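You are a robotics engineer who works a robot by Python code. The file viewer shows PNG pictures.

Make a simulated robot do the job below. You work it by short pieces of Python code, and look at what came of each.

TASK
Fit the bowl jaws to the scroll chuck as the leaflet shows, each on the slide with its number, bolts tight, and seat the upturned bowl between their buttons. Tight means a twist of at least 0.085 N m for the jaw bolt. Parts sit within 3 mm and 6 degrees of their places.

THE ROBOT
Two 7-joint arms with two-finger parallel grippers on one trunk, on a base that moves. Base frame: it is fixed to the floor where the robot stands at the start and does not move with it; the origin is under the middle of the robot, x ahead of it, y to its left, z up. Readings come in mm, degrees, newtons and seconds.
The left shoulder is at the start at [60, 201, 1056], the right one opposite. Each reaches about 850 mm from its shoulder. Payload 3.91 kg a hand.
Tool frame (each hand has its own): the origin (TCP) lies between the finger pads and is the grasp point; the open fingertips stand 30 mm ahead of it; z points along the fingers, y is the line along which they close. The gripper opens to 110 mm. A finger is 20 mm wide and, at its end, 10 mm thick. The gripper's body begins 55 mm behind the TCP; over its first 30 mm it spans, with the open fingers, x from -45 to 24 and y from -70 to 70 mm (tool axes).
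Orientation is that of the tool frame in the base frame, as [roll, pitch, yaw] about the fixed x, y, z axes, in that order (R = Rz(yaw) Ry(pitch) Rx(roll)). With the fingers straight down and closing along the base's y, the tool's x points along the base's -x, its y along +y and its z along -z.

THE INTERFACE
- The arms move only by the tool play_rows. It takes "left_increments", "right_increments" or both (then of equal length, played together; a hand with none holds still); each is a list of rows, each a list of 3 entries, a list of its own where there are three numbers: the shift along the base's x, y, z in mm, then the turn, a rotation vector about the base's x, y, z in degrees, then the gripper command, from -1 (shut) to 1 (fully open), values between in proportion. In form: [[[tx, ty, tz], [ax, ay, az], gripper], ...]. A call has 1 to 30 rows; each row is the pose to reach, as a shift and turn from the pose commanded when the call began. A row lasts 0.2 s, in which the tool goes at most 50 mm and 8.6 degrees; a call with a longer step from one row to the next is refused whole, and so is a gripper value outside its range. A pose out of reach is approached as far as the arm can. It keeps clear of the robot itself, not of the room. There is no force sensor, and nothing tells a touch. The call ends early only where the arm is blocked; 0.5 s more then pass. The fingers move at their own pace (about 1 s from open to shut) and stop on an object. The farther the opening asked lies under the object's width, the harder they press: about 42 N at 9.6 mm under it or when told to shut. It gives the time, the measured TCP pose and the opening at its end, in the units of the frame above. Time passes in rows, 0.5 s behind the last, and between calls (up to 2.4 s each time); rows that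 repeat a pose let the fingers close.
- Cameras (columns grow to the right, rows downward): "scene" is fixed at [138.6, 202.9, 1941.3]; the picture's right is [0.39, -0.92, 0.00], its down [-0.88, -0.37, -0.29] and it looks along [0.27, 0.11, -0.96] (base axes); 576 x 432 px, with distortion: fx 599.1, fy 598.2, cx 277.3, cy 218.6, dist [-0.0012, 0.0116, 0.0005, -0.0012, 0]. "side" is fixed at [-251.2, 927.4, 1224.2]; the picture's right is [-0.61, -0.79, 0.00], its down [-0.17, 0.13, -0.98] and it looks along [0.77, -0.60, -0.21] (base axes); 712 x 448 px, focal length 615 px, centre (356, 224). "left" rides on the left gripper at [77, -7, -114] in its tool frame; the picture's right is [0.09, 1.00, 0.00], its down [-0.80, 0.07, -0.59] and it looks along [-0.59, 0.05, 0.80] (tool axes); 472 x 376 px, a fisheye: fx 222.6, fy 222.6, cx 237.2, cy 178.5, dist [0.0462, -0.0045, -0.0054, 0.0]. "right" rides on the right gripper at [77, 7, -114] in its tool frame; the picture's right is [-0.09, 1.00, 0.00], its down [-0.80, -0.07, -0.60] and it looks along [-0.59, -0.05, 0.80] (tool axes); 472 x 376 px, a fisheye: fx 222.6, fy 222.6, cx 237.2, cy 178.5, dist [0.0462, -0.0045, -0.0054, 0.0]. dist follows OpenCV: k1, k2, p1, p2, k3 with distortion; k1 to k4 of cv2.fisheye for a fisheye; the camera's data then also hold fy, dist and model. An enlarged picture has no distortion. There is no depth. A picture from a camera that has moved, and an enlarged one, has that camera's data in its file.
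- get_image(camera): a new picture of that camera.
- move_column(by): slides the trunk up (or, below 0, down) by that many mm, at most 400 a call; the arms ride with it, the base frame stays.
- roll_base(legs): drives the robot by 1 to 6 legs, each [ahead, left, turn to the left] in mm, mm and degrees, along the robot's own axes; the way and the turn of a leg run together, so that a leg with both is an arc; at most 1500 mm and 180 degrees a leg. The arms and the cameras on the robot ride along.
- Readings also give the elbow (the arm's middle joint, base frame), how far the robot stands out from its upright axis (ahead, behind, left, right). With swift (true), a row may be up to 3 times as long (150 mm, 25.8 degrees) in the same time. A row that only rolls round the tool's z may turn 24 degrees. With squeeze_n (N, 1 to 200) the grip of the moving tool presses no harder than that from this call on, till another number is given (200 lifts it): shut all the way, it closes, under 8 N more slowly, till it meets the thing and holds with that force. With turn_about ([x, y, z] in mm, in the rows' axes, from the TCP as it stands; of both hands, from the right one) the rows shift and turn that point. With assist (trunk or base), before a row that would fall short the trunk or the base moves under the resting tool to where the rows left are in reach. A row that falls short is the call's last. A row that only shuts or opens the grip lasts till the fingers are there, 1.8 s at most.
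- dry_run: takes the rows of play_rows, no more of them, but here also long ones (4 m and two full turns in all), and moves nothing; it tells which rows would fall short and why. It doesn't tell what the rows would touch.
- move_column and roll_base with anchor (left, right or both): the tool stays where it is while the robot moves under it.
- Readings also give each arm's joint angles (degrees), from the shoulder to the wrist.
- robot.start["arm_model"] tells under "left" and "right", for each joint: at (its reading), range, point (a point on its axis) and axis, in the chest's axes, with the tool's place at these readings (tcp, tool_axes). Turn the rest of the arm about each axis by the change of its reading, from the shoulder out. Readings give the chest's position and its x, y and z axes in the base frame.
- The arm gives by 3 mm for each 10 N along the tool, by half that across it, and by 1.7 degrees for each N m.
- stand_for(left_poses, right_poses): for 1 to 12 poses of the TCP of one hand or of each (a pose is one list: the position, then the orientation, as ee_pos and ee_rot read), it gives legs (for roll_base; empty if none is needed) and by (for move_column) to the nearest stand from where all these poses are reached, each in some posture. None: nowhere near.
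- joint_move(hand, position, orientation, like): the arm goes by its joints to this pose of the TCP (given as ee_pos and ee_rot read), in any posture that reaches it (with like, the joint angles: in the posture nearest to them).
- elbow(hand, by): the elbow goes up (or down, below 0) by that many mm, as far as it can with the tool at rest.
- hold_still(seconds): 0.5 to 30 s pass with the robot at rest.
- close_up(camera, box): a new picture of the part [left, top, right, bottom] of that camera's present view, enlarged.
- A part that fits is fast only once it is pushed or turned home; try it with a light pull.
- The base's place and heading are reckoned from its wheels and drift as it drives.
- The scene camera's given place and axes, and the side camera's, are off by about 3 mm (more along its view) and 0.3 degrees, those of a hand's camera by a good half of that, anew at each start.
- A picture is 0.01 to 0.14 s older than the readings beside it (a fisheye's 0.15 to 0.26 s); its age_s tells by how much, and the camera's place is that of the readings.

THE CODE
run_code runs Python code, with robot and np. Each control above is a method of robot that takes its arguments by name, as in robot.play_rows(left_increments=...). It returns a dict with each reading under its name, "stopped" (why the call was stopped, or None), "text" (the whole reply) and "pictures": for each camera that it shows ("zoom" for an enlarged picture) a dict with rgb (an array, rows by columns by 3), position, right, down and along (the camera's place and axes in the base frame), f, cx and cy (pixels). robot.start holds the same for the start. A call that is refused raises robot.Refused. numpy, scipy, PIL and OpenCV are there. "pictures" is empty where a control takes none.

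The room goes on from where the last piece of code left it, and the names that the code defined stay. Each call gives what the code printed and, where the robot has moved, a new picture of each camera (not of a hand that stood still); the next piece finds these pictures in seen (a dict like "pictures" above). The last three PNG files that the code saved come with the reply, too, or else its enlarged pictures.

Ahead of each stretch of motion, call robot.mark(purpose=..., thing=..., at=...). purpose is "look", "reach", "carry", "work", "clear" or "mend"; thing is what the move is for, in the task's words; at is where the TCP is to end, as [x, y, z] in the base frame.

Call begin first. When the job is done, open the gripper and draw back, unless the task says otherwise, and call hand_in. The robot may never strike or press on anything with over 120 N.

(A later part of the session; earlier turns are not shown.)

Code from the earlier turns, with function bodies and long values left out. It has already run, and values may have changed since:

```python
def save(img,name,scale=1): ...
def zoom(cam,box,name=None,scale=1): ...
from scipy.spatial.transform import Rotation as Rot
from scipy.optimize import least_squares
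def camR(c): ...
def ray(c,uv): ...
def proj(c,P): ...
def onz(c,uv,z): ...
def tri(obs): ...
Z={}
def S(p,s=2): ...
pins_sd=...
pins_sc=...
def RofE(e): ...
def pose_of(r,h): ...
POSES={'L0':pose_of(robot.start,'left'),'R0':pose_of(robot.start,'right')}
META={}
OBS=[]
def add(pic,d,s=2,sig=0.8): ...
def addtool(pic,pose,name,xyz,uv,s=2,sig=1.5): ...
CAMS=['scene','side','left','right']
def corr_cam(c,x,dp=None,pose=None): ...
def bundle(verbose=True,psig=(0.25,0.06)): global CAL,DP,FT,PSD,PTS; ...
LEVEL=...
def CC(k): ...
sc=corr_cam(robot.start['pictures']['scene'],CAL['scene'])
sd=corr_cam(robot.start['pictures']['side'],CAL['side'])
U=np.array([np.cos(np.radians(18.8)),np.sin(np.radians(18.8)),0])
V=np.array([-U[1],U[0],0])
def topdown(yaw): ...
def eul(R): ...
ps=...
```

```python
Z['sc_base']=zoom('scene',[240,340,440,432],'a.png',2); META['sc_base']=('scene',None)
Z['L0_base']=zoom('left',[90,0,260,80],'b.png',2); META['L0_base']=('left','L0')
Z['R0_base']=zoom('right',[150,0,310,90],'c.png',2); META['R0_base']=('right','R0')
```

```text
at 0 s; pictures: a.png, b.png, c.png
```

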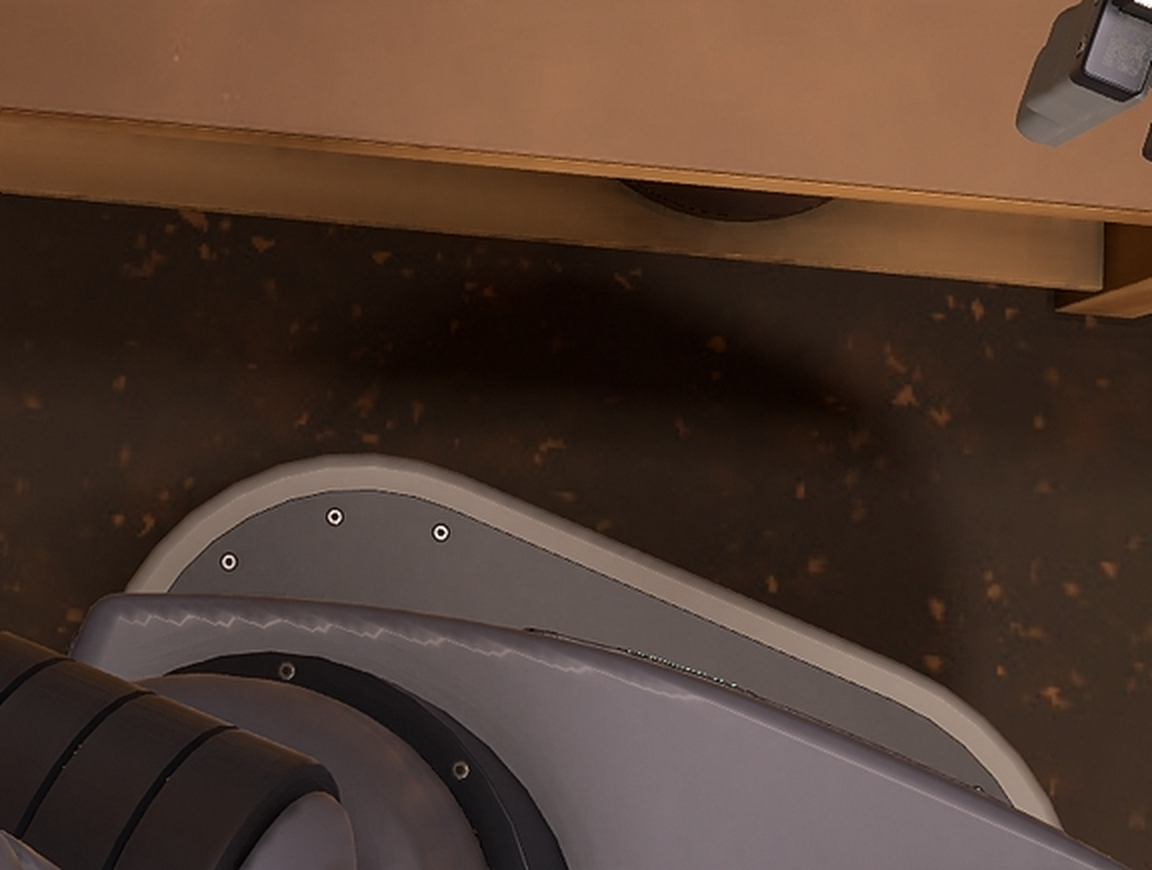

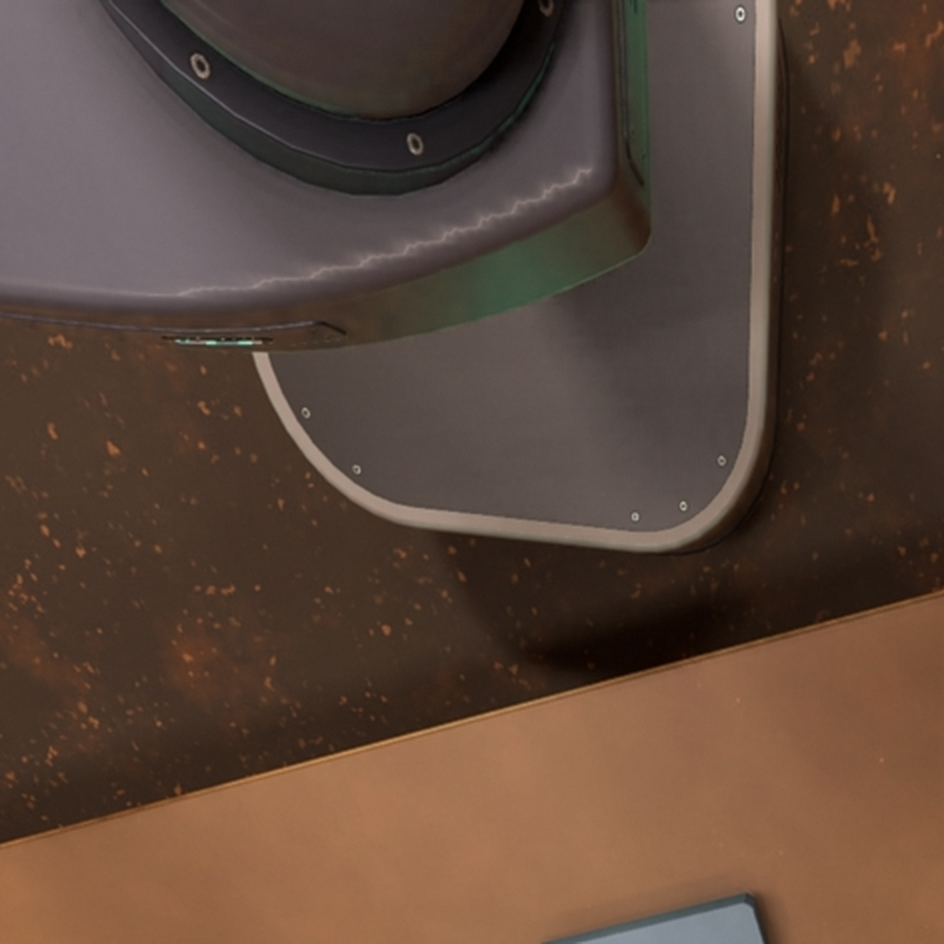

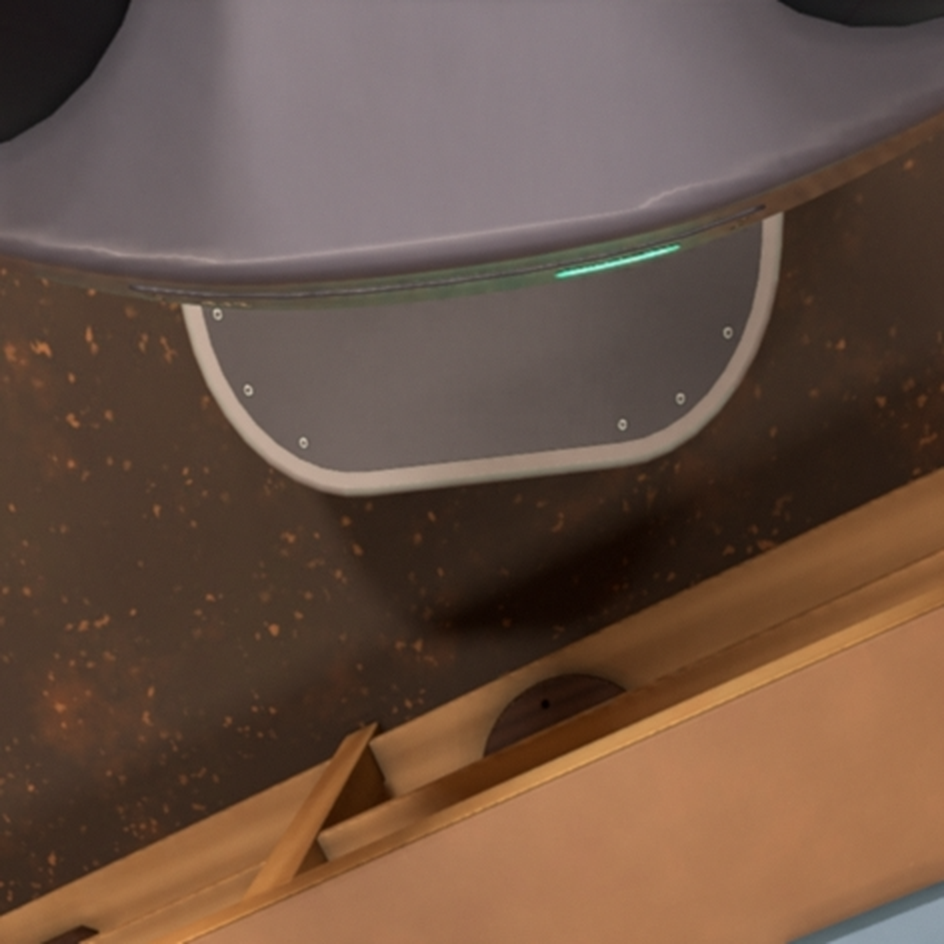

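```python
a,b,c_=CC('sc_base'),CC('L0_base'),CC('R0_base')
for o in [((441,532),(635,516),(622,424)),((335,516),(683,506),(680,398)),((229,561),(722,460),(728,332))]:
    print(tri([(a,S(o[0])),(b,S(o[1])),(c_,S(o[2]))]))
print('trunk screws',tri([(a,S((287,670))),(b,S((416,143)))]),tri([(a,S((460,770))),(b,S((201,65)))]))
zb=tri([(a,S((335,516))),(b,S((683,506)))])[0][2]
print('base outline'); 
for uv in [(400,525),(640,552),(710,535),(765,470),(780,300),(780,20)]: print(onz(b,S(uv),zb))
print('trunk outline')
for uv in [(100,598),(300,597),(530,628),(750,700),(1000,810)]: print(onz(a,S(uv),880))
# table edge
for uv in [(0,845),(470,717),(943,590)]:
    P=onz(b,S(uv),848);print('edge',P,P@U,P@V)
print('leg foot',[ (P@U,P@V) for P in [onz(a,S((1057,308)),0)]], tri([(a,S((1057,308))),(c_,S((378,724)))]))
```

```text
(array([210.44, 110.35, 241.95]), [0.25, 0.5, 0.67])
(array([197.86, 159.21, 242.85]), [0.33, 0.18, 0.51])
(array([159.31, 197.82, 242.77]), [0.47, 0.65, 0.69])
trunk screws (array([131.66, 172.65, 911.37]), [0.29, 0.29]) (array([126.26, 119.25, 930.59]), [0.15, 0.15])
base outline
[ 238.5  -128.65  241.74]
[239.04 113.96 241.74]
[218.57 186.16 241.74]
[162.43 240.41 241.74]
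[ 43.1  249.46 241.74]
[-113.18  241.87  241.74]
trunk outline
[128.85 229.71 880.  ]
[151.84 175.88 880.  ]
[169.91 110.67 880.  ]
[176.11  44.5  880.  ]
[175.82 -32.33 880.  ]
edge [ 392.62 -127.56  848.  ] 330.5689424359065 -247.2815198711503
edge [306.76 138.81 848.  ] 335.1269358463912 32.54868984051912
edge [233.8  367.39 848.  ] 339.7227775072264 272.4408772735757
leg foot [(np.float64(381.93015704795727), np.float64(-310.768679355644))] (array([ 462.12, -170.06,    7.72]), [1.71, 1.71])
at 0 s; pictures: none, as the robot has not moved
```

```python
AM=robot.start['arm_model']['left']
def fk(q,full=False):
    R=np.eye(3);t=np.zeros(3);pts=[]
    for i in range(7):
        a=np.array(AM['axis'][i]);a/=np.linalg.norm(a);p=np.array(AM['point'][i])
        pts.append(R@p+t)
        Q=Rot.from_rotvec(a*np.radians(q[i]-AM['at'][i])).as_matrix()
        t=t+R@(p-Q@p);R=R@Q
    P=R@np.array(AM['tcp'])+t;T=R@np.array(AM['tool_axes']).T
    return (P,T,pts) if full else (P,T)
def Rz(a): return Rot.from_euler('z',a,degrees=True).as_matrix()
lo,hi=np.array(AM['range']).T
def ik(P,T,q0,ch,Rc):
    Pc=Rc.T@(np.array(P)-ch);Tc=Rc.T@T
    def f(q):
        p,t=fk(q);return np.concatenate([p-Pc,200*Rot.from_matrix(t@Tc.T).as_rotvec(),0.01*(q-q0)*[1,1,3,1,1,1,.1]])
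    s=least_squares(f,np.clip(q0,lo+1,hi-1),bounds=(lo,hi));return s.x,np.linalg.norm(s.fun[:6])
hd=-40;o=38*U+25*V;ch=np.array([o[0],o[1],1056]);print(o,'shoulder',(ch+Rz(hd)@[60,201,0])@U,(ch+Rz(hd)@[60,201,0])@V)
T_=[('j1',[701,320,915],199),('s1',[384,559,970],108),('j2',[578,284,915],199),('s2',[437,532,970],198),('j3',[610,190,915],199),('s3',[464,585,970],288),('j4',[735,226,915],199),('s4',[411,612,970],378),('b1',[418,265,905],199),('wD',[690,-19,900],199),('k8',[528,-61,900],199),('bowl',[768,65,935],199)]
for n,P,yw in T_:
    az=np.degrees(np.arctan2(P[1]-170,P[0]-200))
    q0=np.array([az-hd,10,0,90,0,70,np.clip(yw-az-180,-170,170)*(-1 if AM['axis'][6][2]<0 else 1)])
    q,e=ik(P,topdown(yw),q0,ch,Rz(hd));print(n,np.round(q),round(e,2),np.round(ch+Rz(hd)@fk(q,True)[2][3]))
# leaflet corners
print('leaflet',tri([(sc,(273,128)),(sd,(290,307))]), onz(sc,(62,103),850),onz(sc,(273,128),850),onz(sd,(43,413),850))
for P in [onz(sc,(62,103),850),onz(sc,(273,128),850)]: print(P@U,P@V)
o_,d_=ray(sd,(227,155)); v_=onz(sc,(273,128),850)@V; P=o_+d_*(v_-o_@V)/(d_@V); print('top right',P,P@U)
```

```text
[27.92 35.91  0.  ] shoulder 241.0098368546497 77.80157327436879
j1 [ 55.  33.  -1.  71. -12.  61.   8.] 0.0 [ 434.  267. 1273.]
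s1 [ 109.   13.   -0.   90.    7.   58. -144.] 0.0 [ 300.  308. 1340.]
j2 [ 56.  15.  -0. 103. -15.  46.  12.] 0.0 [ 356.  258. 1338.]
s2 [100.  13.  -0.  89.   4.  58. -43.] 0.0 [ 310.  300. 1340.]
j3 [ 41.  20.  -1. 101. -20.  48.  30.] 0.0 [ 383.  233. 1330.]
s3 [100.  22.  -0.  74.   4.  65.  47.] 0.0 [ 329.  338. 1309.]
j4 [ 44.  37.  -1.  67. -15.  63.  20.] 0.0 [ 458.  230. 1263.]
s4 [108.  22.   0.  74.   7.  65. 128.] 0.0 [ 314.  347. 1308.]
b1 [ 64.  -3.   0. 135. -17.  31.   8.] 0.0 [ 262.  234. 1379.]
wD [ 17.  43.  -1.  74. -21.  59.  51.] 0.0 [ 465.  124. 1267.]
k8 [  3.  31.  -1. 106. -28.  45.  75.] 0.0 [ 405.  122. 1325.]
bowl [ 27.  46.  -1.  54. -18.  71.  36.] 0.0 [ 486.  152. 1240.]
leaflet (array([605.3 , 403.63, 862.89]), [1.25, 1.25]) [496.05 814.68 850.  ] [609.9  405.08 850.  ] [505.31 812.09 850.  ]
732.1289811213996 611.359951032589
707.9068036399045 186.9153665340911
top right [ 732.55  446.83 1115.72] 837.464476501678
at 0 s; pictures: none, as the robot has not moved
```

```python
robot.mark(purpose="reach",thing="bowl jaw 1",at=[701,320,915])
r=robot.roll_base(legs=[[20,30,-40]])
print(r['text'])
LAST=r
```

```text
time: 2.3
left_ee_pos: [472.6, 71.0, 1208.7]
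left_ee_rot: [-179.9, 0.0, 139.6]
left_finger_gap: 110.0
left_joint angles: [1.9, -11.0, 2.8, 92.3, -19.7, 98.5, -2.1]
left_elbow: [227.6, 259.7, 1369.6]
right_ee_pos: [270.7, -169.0, 1212.8]
right_ee_rot: [-179.9, -0.2, 139.6]
right_finger_gap: 110.1
right_joint angles: [-59.5, 17.6, -8.9, 82.7, -9.9, 95.5, 51.0]
right_elbow: [-34.0, -227.2, 1389.0]
trunk travel left (down, up): [-500.0, 90.0]
robot x, y, heading: [27.6, 21.6, -40.0]
stands out: [361.0, 287.0, 396.0, 302.0]
chest position: [29.4, 21.1, 1057.2]
chest axes: [[0.7612, -0.6485, -0.0007], [0.6485, 0.7612, -0.0007], [0.001, 0.0001, 1.0]]
at 2 s; pictures: scene, right, left, side
```

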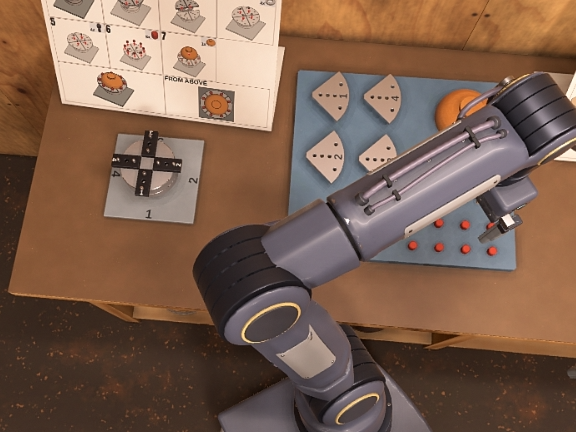

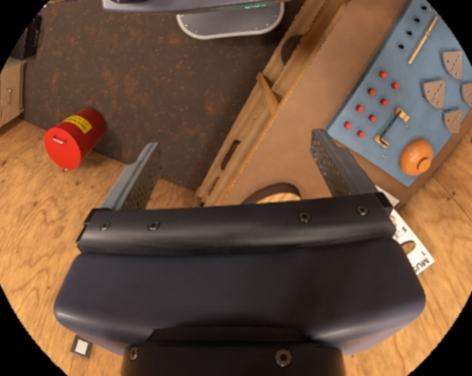

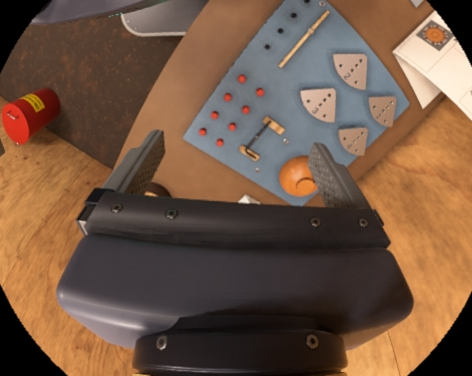

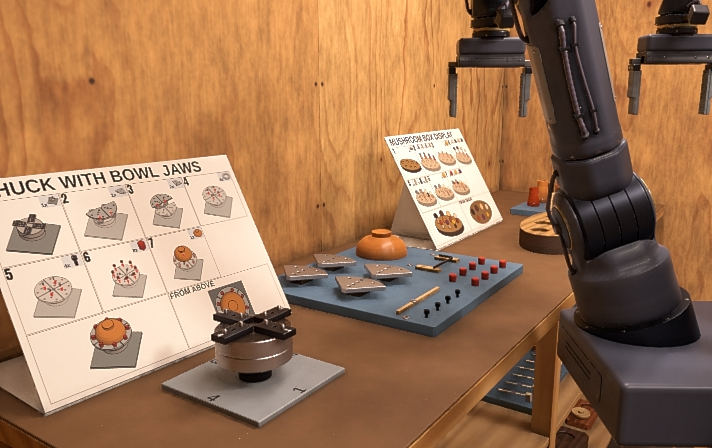

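```python
POSES['L1']=pose_of(LAST,'left'); CUR='L1'
def zreg(name,cam,box,fn=None,s=2):
    Z[name]=zoom(cam,box,fn,s); META[name]=(cam,CUR if cam=='left' else None); return Z[name]
zreg('L1_j','left',[295,45,405,160],'a.png')
zreg('L1_k','left',[190,65,290,180],'b.png')
zreg('L1_b','left',[255,0,335,75],'c.png')
```

```text
at 2 s; pictures: a.png, b.png, c.png
```

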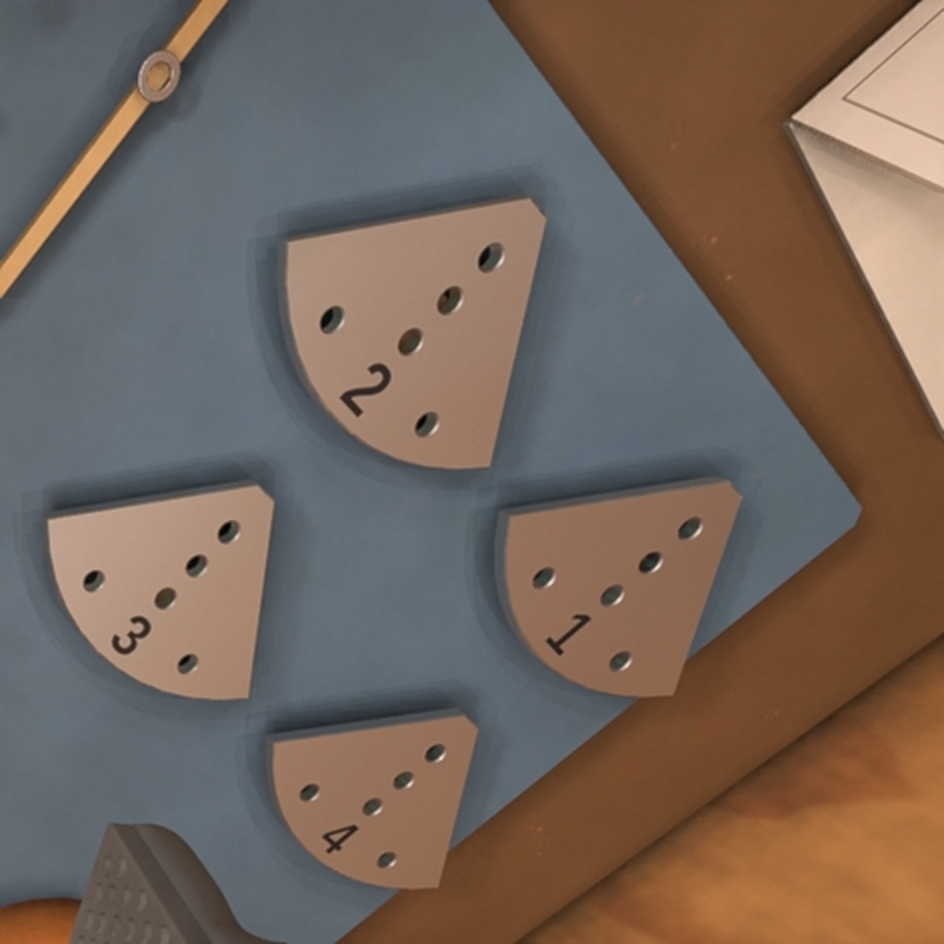

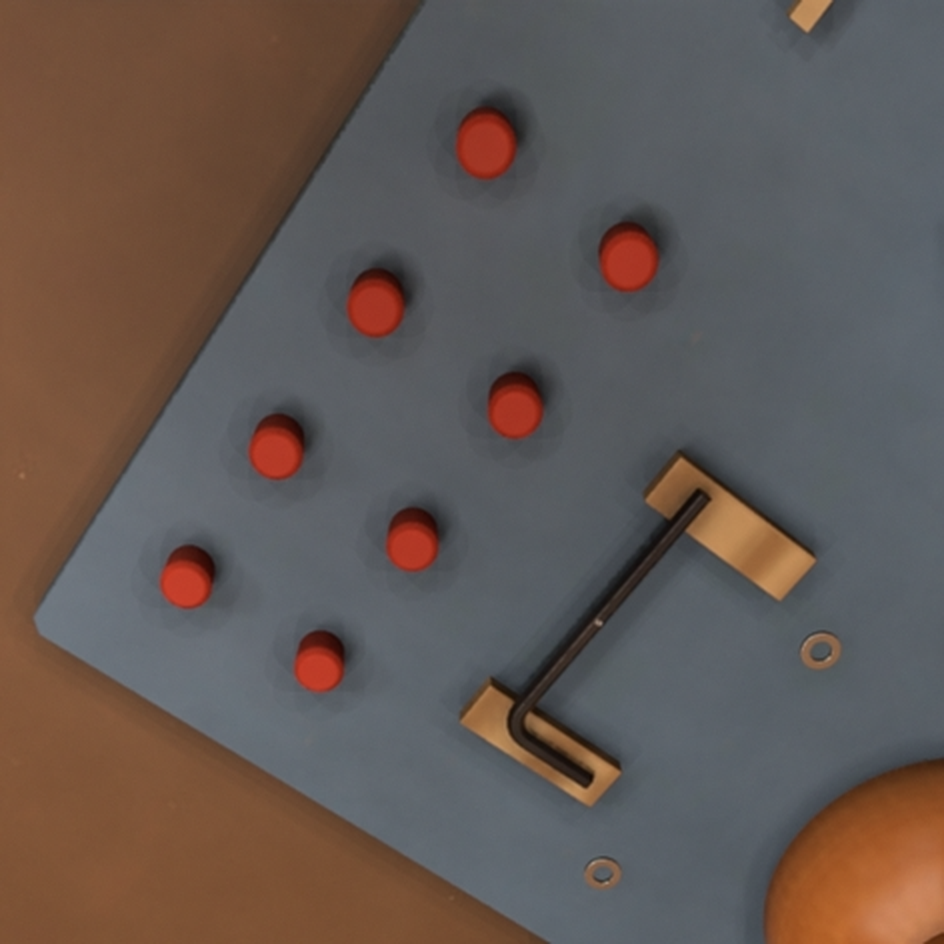

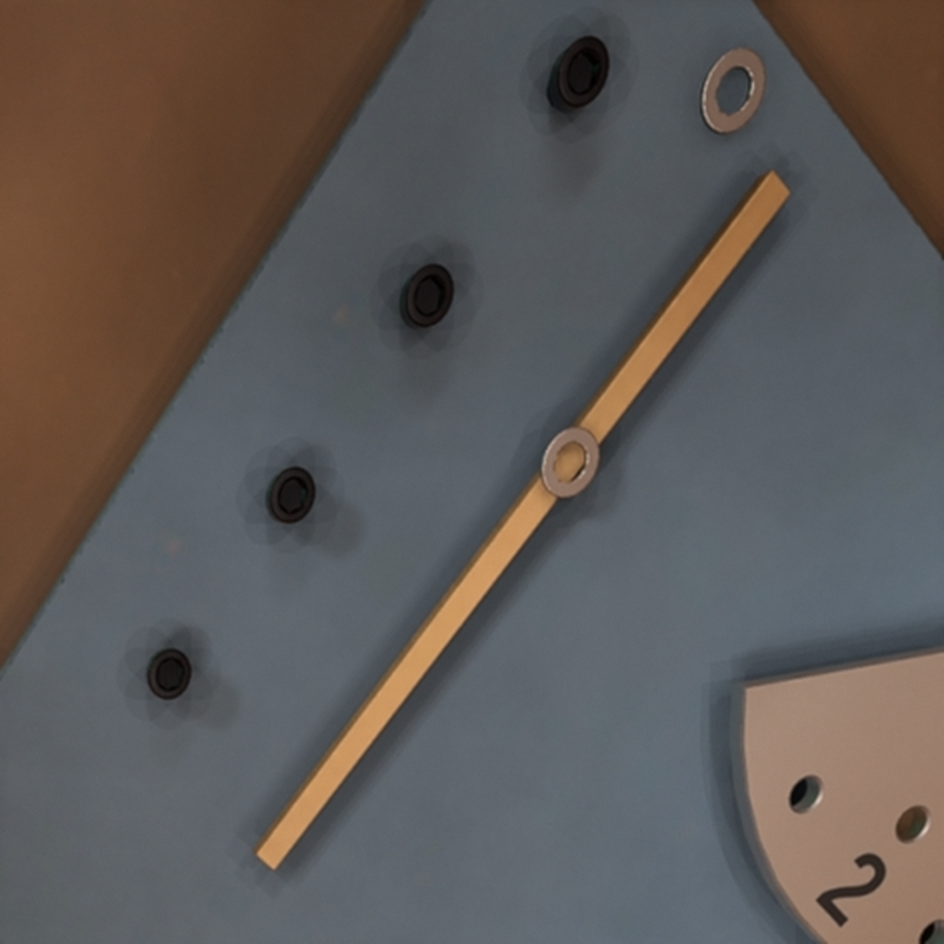

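```python
add('L1_j',{'j2i':(491,257),'j2h':(450,300),'j2o':(411,341),'j2a':(427,423),'j2b':(332,319),'j3i':(229,531),'j3h':(197,565),'j3o':(165,598),'j3a':(187,663),'j3b':(94,580),
 'j1i':(690,528),'j1h':(650,562),'j1o':(612,595),'j1a':(621,661),'j1b':(544,577),'j4i':(435,753),'j4h':(403,780),'j4o':(372,806),'j4a':(387,860),'j4b':(309,792),'wB':(159,75)})
add('L1_k',{'k5':(486,147),'k6':(375,307),'k7':(276,453),'k8':(186,584),'k1':(629,262),'k2':(515,412),'k3':(412,547),'k4':(319,669),'wC':(820,651),'wD':(602,874)},sig=1.0)
add('L1_b',{'b1':(584,72),'b2':(430,295),'b3':(293,494),'b4':(170,674),'wA':(734,90),'wB':(571,462),'j2b':(806,794),'j2o':(913,823)})
PRE={'L0','R0'}
def odo_cam(c,od):
    c=dict(c);Q=Rz(od[2]);c['position']=Q@np.array(c['position'])+[od[0],od[1],0]
    c['right'],c['down'],c['along']=camR(c)@Q.T;return c
TPTS={}
def bundle(verbose=True,psig=(0.25,0.06),thr=2):
    global CAL,PTS,DP,FT,ODO,PSD
    names=sorted({o[1] for o in OBS if isinstance(o[1],str)})
    names=[n for n in names if len({META[o[0]] for o in OBS if o[1]==n})>1]
    ob=[o for o in OBS if not isinstance(o[1],str) or o[1] in names]
    pk=sorted({META[o[0]][1] for o in ob if META[o[0]][1]}|{o[1][1] for o in ob if not isinstance(o[1],str)})
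    x0=np.concatenate([np.concatenate([CAL[c] for c in CAMS]),np.zeros(6*len(pk)),[10,0,30,0,0,0]]+[PTS[n] if n in PTS else tri([(Z[o[0]],o[2]) for o in ob if o[1]==n])[0] for n in names])
    i1=24+6*len(pk); ni={n:i for i,n in enumerate(names)}
    bypic={}
    for o in ob: bypic.setdefault(o[0],[]).append(o)
    def res(x,det=False):
        out=[];dd=[]
        P=x[i1+6:].reshape(-1,3); dps=dict(zip(pk,x[24:i1].reshape(-1,6))); ft=x[i1:i1+3]; od=x[i1+3:i1+6]
        for pic,os_ in bypic.items():
            cam,ps=META[pic]; i=CAMS.index(cam)
            c=corr_cam(Z[pic],x[6*i:6*i+6],dps.get(ps),POSES.get(ps))
            if ps is None or ps in PRE: c=odo_cam(c,od)
            X=[]
            for o in os_:
                if isinstance(o[1],str): X.append(P[ni[o[1]]])
                else:
                    _,pp,nm,q=o[1]; p,R=POSES[pp]; d=dps[pp]
                    loc=np.array([q[0]*ft[0],q[1]*(q[2]+ft[1]),ft[2]])
                    w=p+d[:3]+Rot.from_rotvec(np.radians(d[3:])).as_matrix()@R@loc
                    if pp in PRE: w=Rz(od[2])@w+[od[0],od[1],0]
                    X.append(w)
            e=np.atleast_2d(proj(c,X))-np.array([o[2] for o in os_])
            out.append((e/np.array([o[3] for o in os_])[:,None]).ravel())
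            if det: dd+= [(pic,o[1],ee) for o,ee in zip(os_,e)]
        if det: return dd
        out.append(x[:24]/np.array([3,3,5,.3,.3,.3]*2+[1.8,1.8,2.5,.18,.18,.18]*2))
        out.append(x[24:i1]/np.tile([psig[0]]*3+[psig[1]]*3,len(pk)))
        out.append((ft-[10,0,30])/[.7,.7,.4]); out.append(od/[3,3,.6])
        for grp in LEVEL:
            g=[P[ni[n]][2] for n in grp if n in ni]
            if g: out.append((np.array(g)-np.mean(g))/0.15)
        return np.concatenate(out)
    s=least_squares(res,x0,loss='soft_l1',f_scale=2,max_nfev=25)
    x=s.x; CAL={c:x[6*i:6*i+6] for i,c in enumerate(CAMS)}; PTS={n:x[i1+6:].reshape(-1,3)[i] for n,i in ni.items()}; DP=dict(zip(pk,x[24:i1].reshape(-1,6))); FT=x[i1:i1+3]; ODO=x[i1+3:i1+6]
    cov=np.linalg.inv(s.jac.T@s.jac); sd=np.sqrt(np.diag(cov))
    PSD={n:sd[i1+6:].reshape(-1,3)[i] for n,i in ni.items()}
    if verbose:
        print('cost',s.cost,len(s.fun))
        for i,c in enumerate(CAMS): print(c,CAL[c],sd[6*i:6*i+6])
        print(DP,'FT',FT,'ODO',ODO,sd[i1+3:i1+6])
        for pic,n,e in res(x,True):
            if np.linalg.norm(e)>thr: print('  big',pic,n,e)
def CC(k):
    cam,ps=META[k]; c=corr_cam(Z[k],CAL[cam],DP.get(ps),POSES.get(ps))
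    return odo_cam(c,ODO) if (ps is None or ps in PRE) else c
import time;t=time.time();bundle();print(time.time()-t)
for n in ['j1h','j2h','j3h','j4h','p1h','p3h','b1','k8','wA']: print(n,PTS[n],PSD[n])
# jaw shape in its own frame
def jawframe(n):
    x=(PTS['j%do'%n]-PTS['j%di'%n]);y=PTS['j%da'%n]-PTS['j%db'%n]
    a=np.degrees(np.arctan2(x[1],x[0]));b=np.degrees(np.arctan2(y[1],y[0]))-90
    ang=(a*28**2+b*50**2)/(28**2+50**2)
    h=np.mean([PTS['j%d%s'%(n,t)] for t in 'iho'],0)
    return h-Rz(ang)@[36,0,0],ang
for n,pic,uvs in [(1,'sc_j14',[(53,350),(50,399),(471,395)]),(2,'sc_j23',[(52,355),(49,406),(484,400)]),(3,'sc_j23',[(661,397),(659,449),(1094,445)]),(4,'sc_j14',[(650,373),(647,423),(1069,420)])]:
    o,a=jawframe(n);print(n,o,a,[Rz(-a)@(onz(CC(pic),S(uv),o[2])-o) for uv in uvs],Rz(-a)@(PTS['j%da'%n]-o),Rz(-a)@(PTS['j%dca'%n]-o))
c=CC('sd_jaws');P=PTS['j2cb'];print(proj(c,P)*2,proj(c,P-[0,0,8])*2)
```

```text
cost 45.320152410153426 527
scene [ 2.26 -0.93  8.21  0.44 -0.14  0.1 ] [1.9  1.85 2.23 0.1  0.1  0.07]
side [-0.41  1.56 -0.25 -0.12 -0.02 -0.16] [1.14 0.84 2.5  0.04 0.08 0.05]
left [-2.57 -1.47 -3.07 -0.03 -0.01  0.  ] [0.3  0.35 0.63 0.08 0.09 0.07]
right [ 1.52  1.11  2.31  0.12  0.06 -0.09] [1.24 1.32 1.14 0.14 0.12 0.09]
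{'L0': array([-0.04,  0.  ,  0.12,  0.06, -0.  , -0.  ]), 'L1': array([ 0.02, -0.01, -0.12, -0.03,  0.03,  0.01]), 'R0': array([ 0.01,  0.01,  0.02, -0.  , -0.01, -0.01])} FT [ 9.81  1.04 29.94] ODO [-3.1   1.08 -0.38] [0.95 1.2  0.09]
26.27173089981079
j1h [697.67 323.66 890.18] [1.1  1.08 1.13]
j2h [575.06 287.76 890.15] [0.82 0.88 1.12]
j3h [606.23 193.46 890.19] [0.86 0.74 1.12]
j4h [731.67 229.11 890.18] [1.18 0.92 1.13]
p1h [390.44 559.41 933.92] [1.06 1.46 1.  ]
p3h [458.88 580.75 933.92] [1.06 1.55 1.01]
b1 [416.9  262.63 880.7 ] [0.7  0.75 1.1 ]
k8 [524.99 -63.48 882.16] [0.8  0.78 1.11]
wA [436.97 289.57 869.4 ] [0.72 0.81 1.15]
1 [686.33 357.85 890.18] -71.63800907873029 [array([ 6.75,  4.29, -0.  ]), array([ 6.75, -4.91, -0.  ]), array([77.4 ,  1.01, -0.  ])] [61.02 25.31 -0.02] [56.35 53.57 -0.24]
2 [563.68 321.94 890.15] -71.66805876201592 [array([6.66, 4.51, 0.  ]), array([ 6.7 , -4.48,  0.  ]), array([77.4 ,  1.76,  0.  ])] [60.97 25.35  0.01] [56.22 54.   -0.4 ]
3 [594.93 227.6  890.18] -71.69359291675345 [array([6.79, 4.4 , 0.  ]), array([ 6.77, -4.74,  0.  ]), array([77.41,  1.17,  0.  ])] [60.99 25.38 -0.01] [56.15 53.94 -0.29]
4 [720.33 263.24 890.18] -71.59798407152448 [array([6.84, 4.86, 0.  ]), array([ 6.61, -4.54,  0.  ]), array([77.41,  1.15,  0.  ])] [60.94 25.25  0.03] [56.18 53.47 -0.14]
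[1122.39  518.15] [1122.05  562.49]
at 2 s; pictures: none, as the robot has not moved
```

```python
def yaw_of(R): return np.degrees(np.arctan2(R[1,0],R[0,0]))
p_,R_=pose_of(LAST,'left')
ST={'p':p_.copy(),'R':R_.copy(),'yaw':yaw_of(R_)%360,'gap':110.,'n':1}
def meas(): return pose_of(LAST,'left')
def g_of(gap): return float(np.clip(gap/55.-1,-1,1))
def play(rows,quiet=False,**kw):
    """rows: list of (p,R,gap) absolute commanded poses"""
    global LAST,CUR
    for i in range(0,len(rows),30):
        ch=rows[i:i+30]
        inc=[[(p-ST['p']).tolist(),np.degrees(Rot.from_matrix(R@ST['R'].T).as_rotvec()).tolist(),g_of(g)] for p,R,g in ch]
        r=robot.play_rows(left_increments=inc,**kw); LAST=r
        for p,R,g in ch:
            ST['yaw']+=(yaw_of(R)-ST['yaw']+180)%360-180
        ST['p'],ST['R'],ST['gap']=ch[-1][0].copy(),ch[-1][1].copy(),ch[-1][2]
        if r['stopped']: print('STOPPED',r['stopped']);print(r['text']);break
    ST['n']+=1;CUR='L%d'%ST['n'];POSES[CUR]=meas()
    if not quiet: status()
    return r
def status():
    p,R=meas()
    print(CUR,'t',LAST['time'],'pos',p,'yaw %.2f'%(ST['yaw']+(yaw_of(R)-ST['yaw']+180)%360-180),'tilt',np.degrees(R[:2,2]),'gap',LAST['left_finger_gap'],'| meas-cmd',p-ST['p'],np.degrees(Rot.from_matrix(R@ST['R'].T).as_rotvec()),'| q',LAST['left_joint angles'])
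def plan(way,v=35,w=8.0,rad=40,ease=True,vend=None):
    """way: list of (p,yaw,gap[,tilt rotvec]) via points; rounded corners, eased speed; returns rows"""
    t0=np.degrees(Rot.from_matrix(ST['R']@topdown(ST['yaw']).T).as_rotvec())
    K=[np.r_[ST['p'],ST['yaw'],ST['gap'],t0]]+[np.r_[np.array(x[0],float),x[1],x[2],(x[3] if len(x)>3 else TILT)] for x in way]
    D=[K[0]]
    for i in range(1,len(K)-1):
        a,b,c=K[i-1],K[i],K[i+1]
        la,lc=np.linalg.norm(a[:3]-b[:3]),np.linalg.norm(c[:3]-b[:3])
        A=b+(a-b)*min(.5,rad/max(la,1e-6));C=b+(c-b)*min(.5,rad/max(lc,1e-6))
        for t in np.linspace(0,1,15): D.append((1-t)**2*A+2*t*(1-t)*b+t*t*C)
    D.append(K[-1]);D=np.array(D)
    d=np.diff(D,axis=0)
    cost=np.maximum(np.linalg.norm(d[:,:3],axis=1)/v,np.hypot(d[:,3],np.linalg.norm(d[:,5:],axis=1))/w)+1e-9
    s=np.r_[0,np.cumsum(cost)];L=s[-1]
    if ease:
        n=1
        while True:
            wt=np.minimum(1,np.minimum((np.arange(n)+1)*0.4,(n-np.arange(n))**1.5*0.15))
            if wt.sum()>=L: break
            n+=1
        ss=np.cumsum(wt)/wt.sum()*L
    else:
        n=max(1,int(np.ceil(L)));ss=np.arange(1,n+1)/n*L
    rows=[]
    for x in ss:
        k=np.array([np.interp(x,s,D[:,j]) for j in range(D.shape[1])])
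        rows.append((k[:3],Rot.from_rotvec(np.radians(k[5:])).as_matrix()@topdown(k[3]),k[4]))
    return rows
TILT=np.zeros(3)
def dry(rows):
    inc=[[(p-ST['p']).tolist(),np.degrees(Rot.from_matrix(R@ST['R'].T).as_rotvec()).tolist(),g_of(g)] for p,R,g in rows[:30]]
    print(len(rows),robot.dry_run(left_increments=inc)['text'])
o1,a1=jawframe(1); G=o1+Rz(a1)@[42.1,0,0]
rows=plan([(G+[-20,-15,150],a1+270,90),(G+[0,0,55],a1+270,84)],v=45)
dry(rows)
robot.mark(purpose="reach",thing="bowl jaw 1",at=(G+[0,0,24]).tolist())
play(rows)
```

```text
13 every row is in reach
L2 t 6.1 pos [696.6 317.9 945.3] yaw 198.40 tilt [-0.06 -0.13] gap 84.6 | meas-cmd [-2.99  0.01  0.12] [-0.13  0.06  0.04] | q [40.9, 30.8, -26.8, 70.2, 4.7, 63.8, -4.8]
at 6 s; pictures: scene, left, side
```

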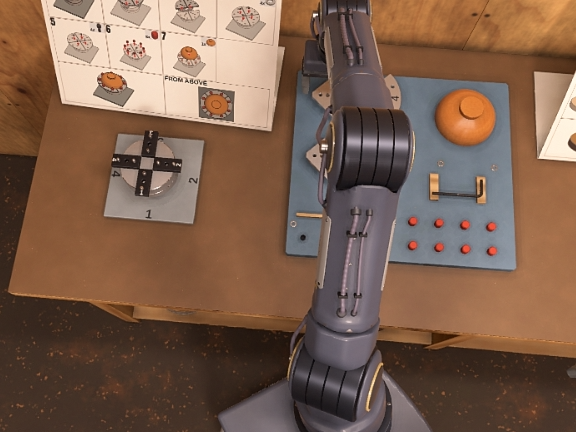

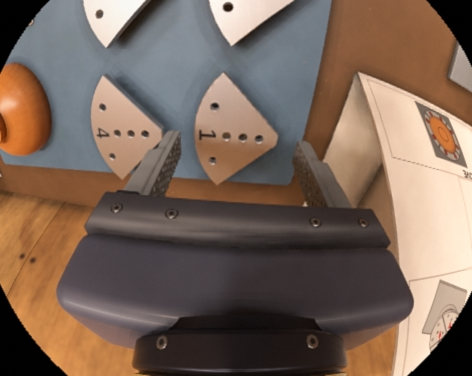

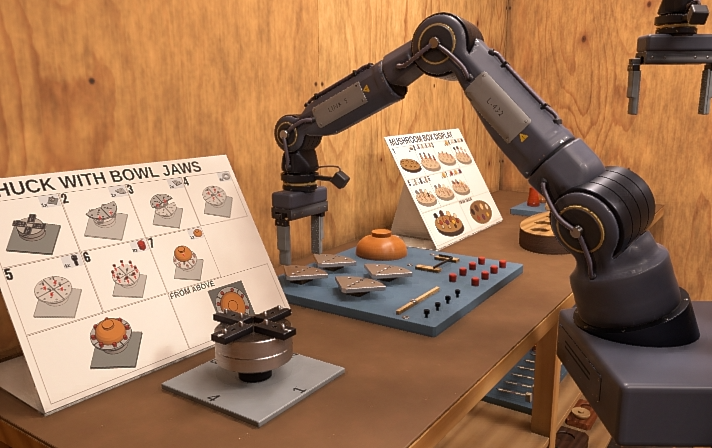

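```python
print(LAST['text'])
zreg(CUR+'_j','left',[160,60,320,200],'a.png')
zreg(CUR+'_j4','left',[80,70,185,185],'b.png')
zreg('sd_'+CUR,'side',[255,225,373,299],'c.png')
```

```text
time: 6.1
left_ee_pos: [696.6, 317.9, 945.3]
left_ee_rot: [-179.9, -0.1, -161.6]
left_finger_gap: 84.6
left_joint angles: [40.9, 30.8, -26.8, 70.2, 4.7, 63.8, -4.8]
left_elbow: [440.2, 208.2, 1290.5]
right_ee_pos: [271.6, -168.1, 1212.8]
right_ee_rot: [-179.9, -0.2, 139.6]
right_finger_gap: 110.1
right_joint angles: [-59.5, 17.5, -8.9, 82.8, -9.9, 95.5, 51.0]
right_elbow: [-34.0, -227.2, 1389.0]
left joints allow a turn about the tool's z of: [180.0, -200.0]
trunk travel left (down, up): [-500.0, 90.0]
robot x, y, heading: [27.6, 21.6, -40.0]
stands out: [377.0, 287.0, 711.0, 301.0]
chest position: [30.6, 21.3, 1055.5]
chest axes: [[0.7617, -0.6479, -0.0013], [0.6479, 0.7617, -0.0014], [0.0019, 0.0003, 1.0]]
at 6 s; pictures: a.png, b.png, c.png
```

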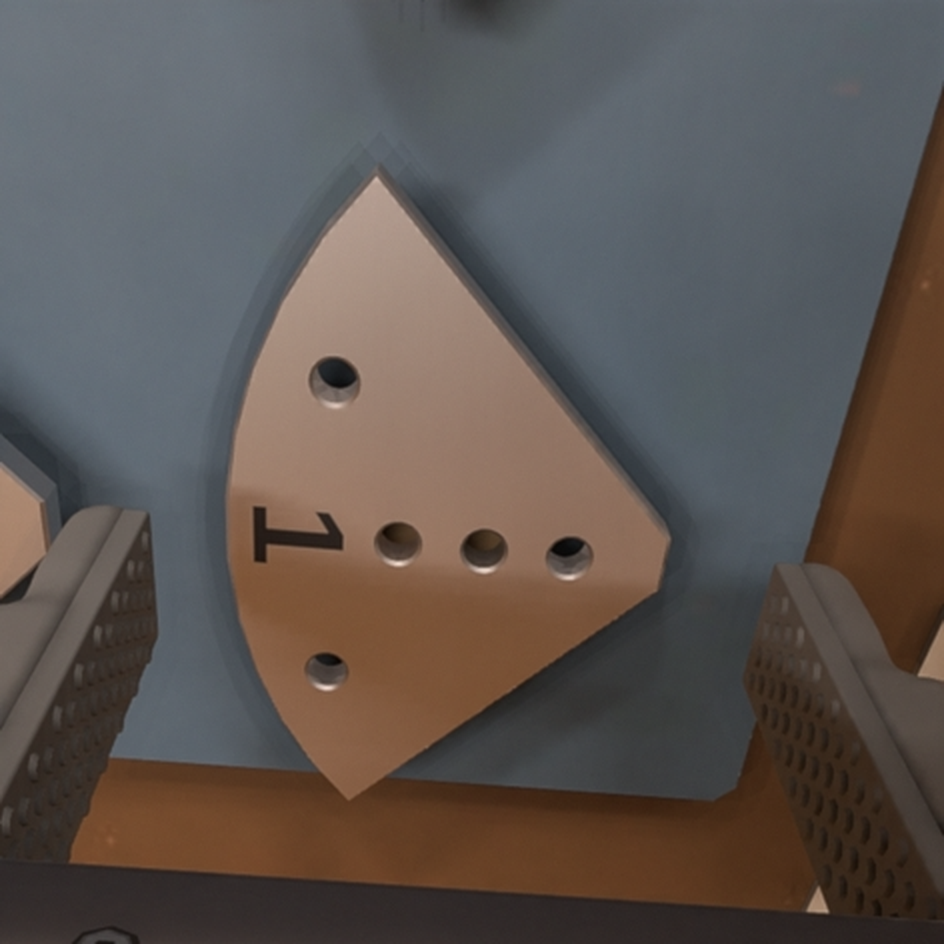

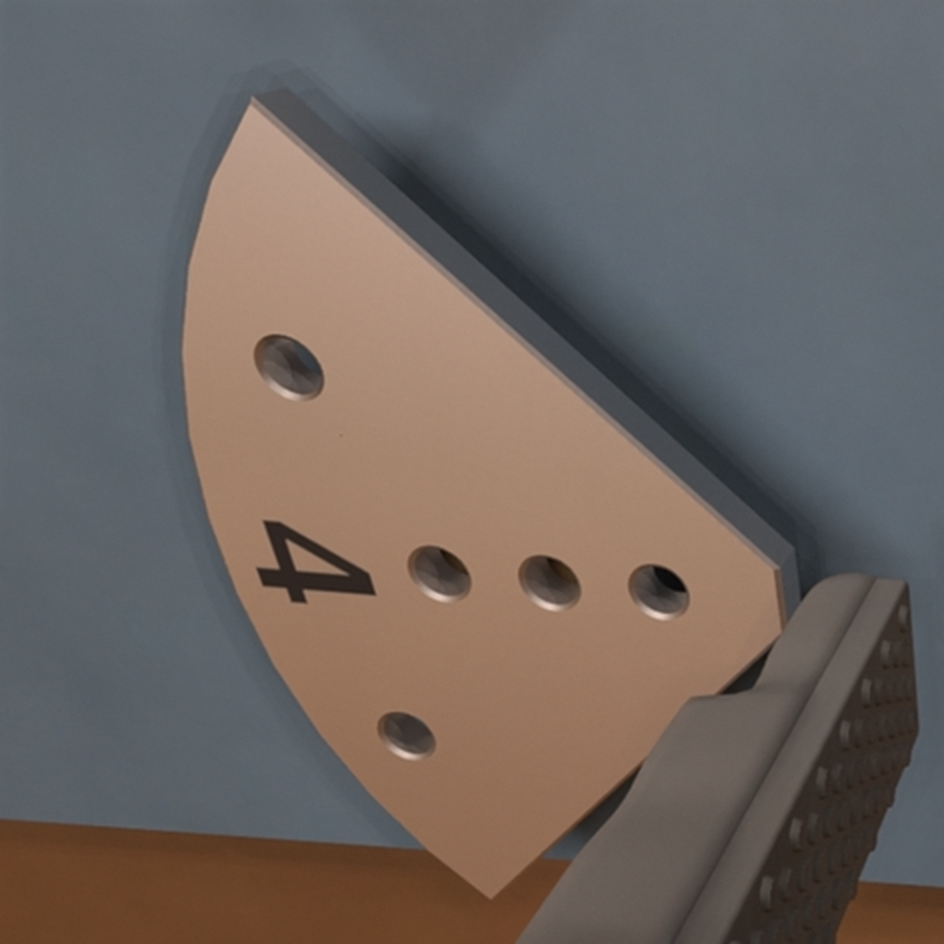

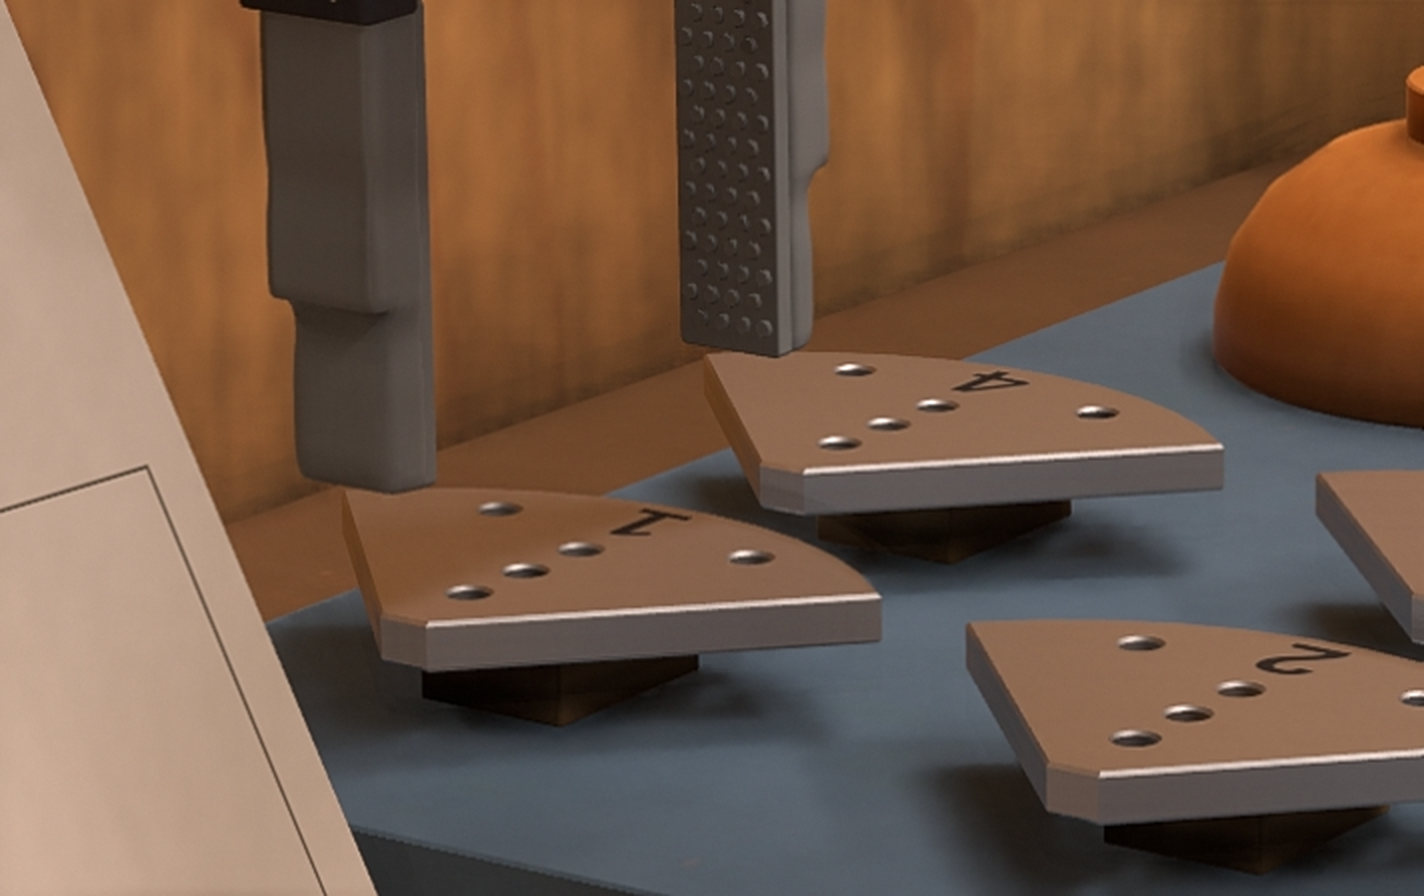

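```python
from scipy.optimize._numdiff import approx_derivative, group_columns
import scipy.sparse as sp
import inspect
_lsq=least_squares
def fast_lsq(f,x0,**kw):
    f0=f(x0); rng=np.random.default_rng(0)
    xs=x0+rng.normal(0,.01,len(x0)); fs=f(xs)
    Sp=np.zeros((len(f0),len(x0)),bool)
    for j in range(len(x0)):
        x=xs.copy();x[j]+=1e-2;Sp[:,j]=f(x)!=fs
    Sp=sp.csr_matrix(Sp);gr=group_columns(Sp)
    jac=lambda x: approx_derivative(f,x,method='2-point',abs_step=1e-4,sparsity=(Sp,gr)).toarray()
    return _lsq(f,x0,jac=jac,ftol=1e-5,**kw)
def least_squares(f,x0,**kw):
    return fast_lsq(f,x0,**kw) if len(x0)>60 else _lsq(f,x0,**kw)
add('L2_j',{'j1i':(570,558),'j1h':(484,551),'j1o':(398,544),'j1a':(326,671),'j1b':(335,382)},sig=.6)
add('L2_j4',{'j4i':(659,591),'j4h':(550,582),'j4o':(439,573),'j4a':(406,735),'j4b':(289,367)},sig=.6)
g=84.6/2
addtool('L2_j','L2','c',(1,-1,g),(149,512));addtool('L2_j','L2','c',(-1,-1,g),(158,637));addtool('L2_j','L2','c',(1,1,g),(774,564));addtool('L2_j','L2','c',(-1,1,g),(744,685))
addtool('sd_L2','L2','c',(-1,-1,g),(681,342),sig=1);addtool('sd_L2','L2','c',(1,-1,g),(777,357),sig=1);addtool('sd_L2','L2','c',(1,1,g),(436,485),sig=1)
t=time.time();bundle(psig=(.35,.06));print(time.time()-t)
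for n in ['j1h','j2h','j3h','j4h','p1h','p3h','b1','k8','wA']: print(n,PTS[n],PSD[n])
print(jawframe(1))
```

```text
cost 88.9323151278821 567
scene [ 2.22 -1.69  7.33  0.46 -0.18  0.06] [1.9  1.73 1.2  0.09 0.1  0.07]
side [-1.13  1.74 -1.01 -0.12 -0.04 -0.17] [1.21 0.78 1.2  0.04 0.07 0.04]
left [-1.8  -1.48 -3.    0.05  0.14 -0.04] [0.28 0.33 0.47 0.07 0.07 0.06]
right [ 1.05  1.34  2.3   0.13  0.1  -0.12] [1.11 1.33 1.1  0.14 0.12 0.09]
{'L0': array([-0.03,  0.06,  0.01,  0.06,  0.04,  0.02]), 'L1': array([ 0.23, -0.3 , -0.06, -0.05, -0.  , -0.07]), 'L2': array([-0.19,  0.26,  0.12,  0.01, -0.02,  0.02]), 'R0': array([-0.05, -0.04, -0.03, -0.  , -0.01, -0.02])} FT [ 9.87  1.05 29.96] ODO [-2.94  2.03 -0.52] [0.79 1.1  0.08]
  big L0_fb ('T', 'L0', 'c', (1, 1, 55)) [-2.16 -3.63]
  big L0_fb ('T', 'L0', 'c', (-1, 1, 55)) [-2.54 -1.35]
  big L0_fa ('T', 'L0', 'c', (1, -1, 55)) [-2.48 -1.4 ]
  big L0_fa ('T', 'L0', 'c', (-1, -1, 55)) [-3.16 -1.36]
  big L2_j ('T', 'L2', 'c', (1, -1, 42.3)) [5.08 0.67]
  big L2_j ('T', 'L2', 'c', (-1, -1, 42.3)) [4.96 1.27]
  big L2_j ('T', 'L2', 'c', (1, 1, 42.3)) [7.36 0.18]
  big L2_j ('T', 'L2', 'c', (-1, 1, 42.3)) [ 5.2  -0.58]
  big sd_L2 ('T', 'L2', 'c', (-1, -1, 42.3)) [-3.56 -0.95]
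  big sd_L2 ('T', 'L2', 'c', (1, -1, 42.3)) [-2.41 -0.06]
  big sd_L2 ('T', 'L2', 'c', (1, 1, 42.3)) [-3.19 -1.01]
7.520551443099976
j1h [699.77 322.22 889.45] [0.44 0.41 0.57]
j2h [576.89 286.77 889.44] [0.42 0.41 0.57]
j3h [607.82 192.21 889.48] [0.43 0.42 0.57]
j4h [733.51 227.57 889.46] [0.47 0.41 0.57]
p1h [392.83 559.44 933.3 ] [0.67 0.66 0.58]
p3h [461.45 580.59 933.29] [0.68 0.63 0.58]
b1 [418.39 262.1  879.99] [0.43 0.5  0.58]
k8 [525.65 -64.91 881.45] [0.61 0.64 0.61]
wA [438.6  288.99 868.65] [0.42 0.49 0.58]
(array([688.52, 356.45, 889.44]), np.float64(-71.8058098342861))
at 6 s; pictures: none, as the robot has not moved
```

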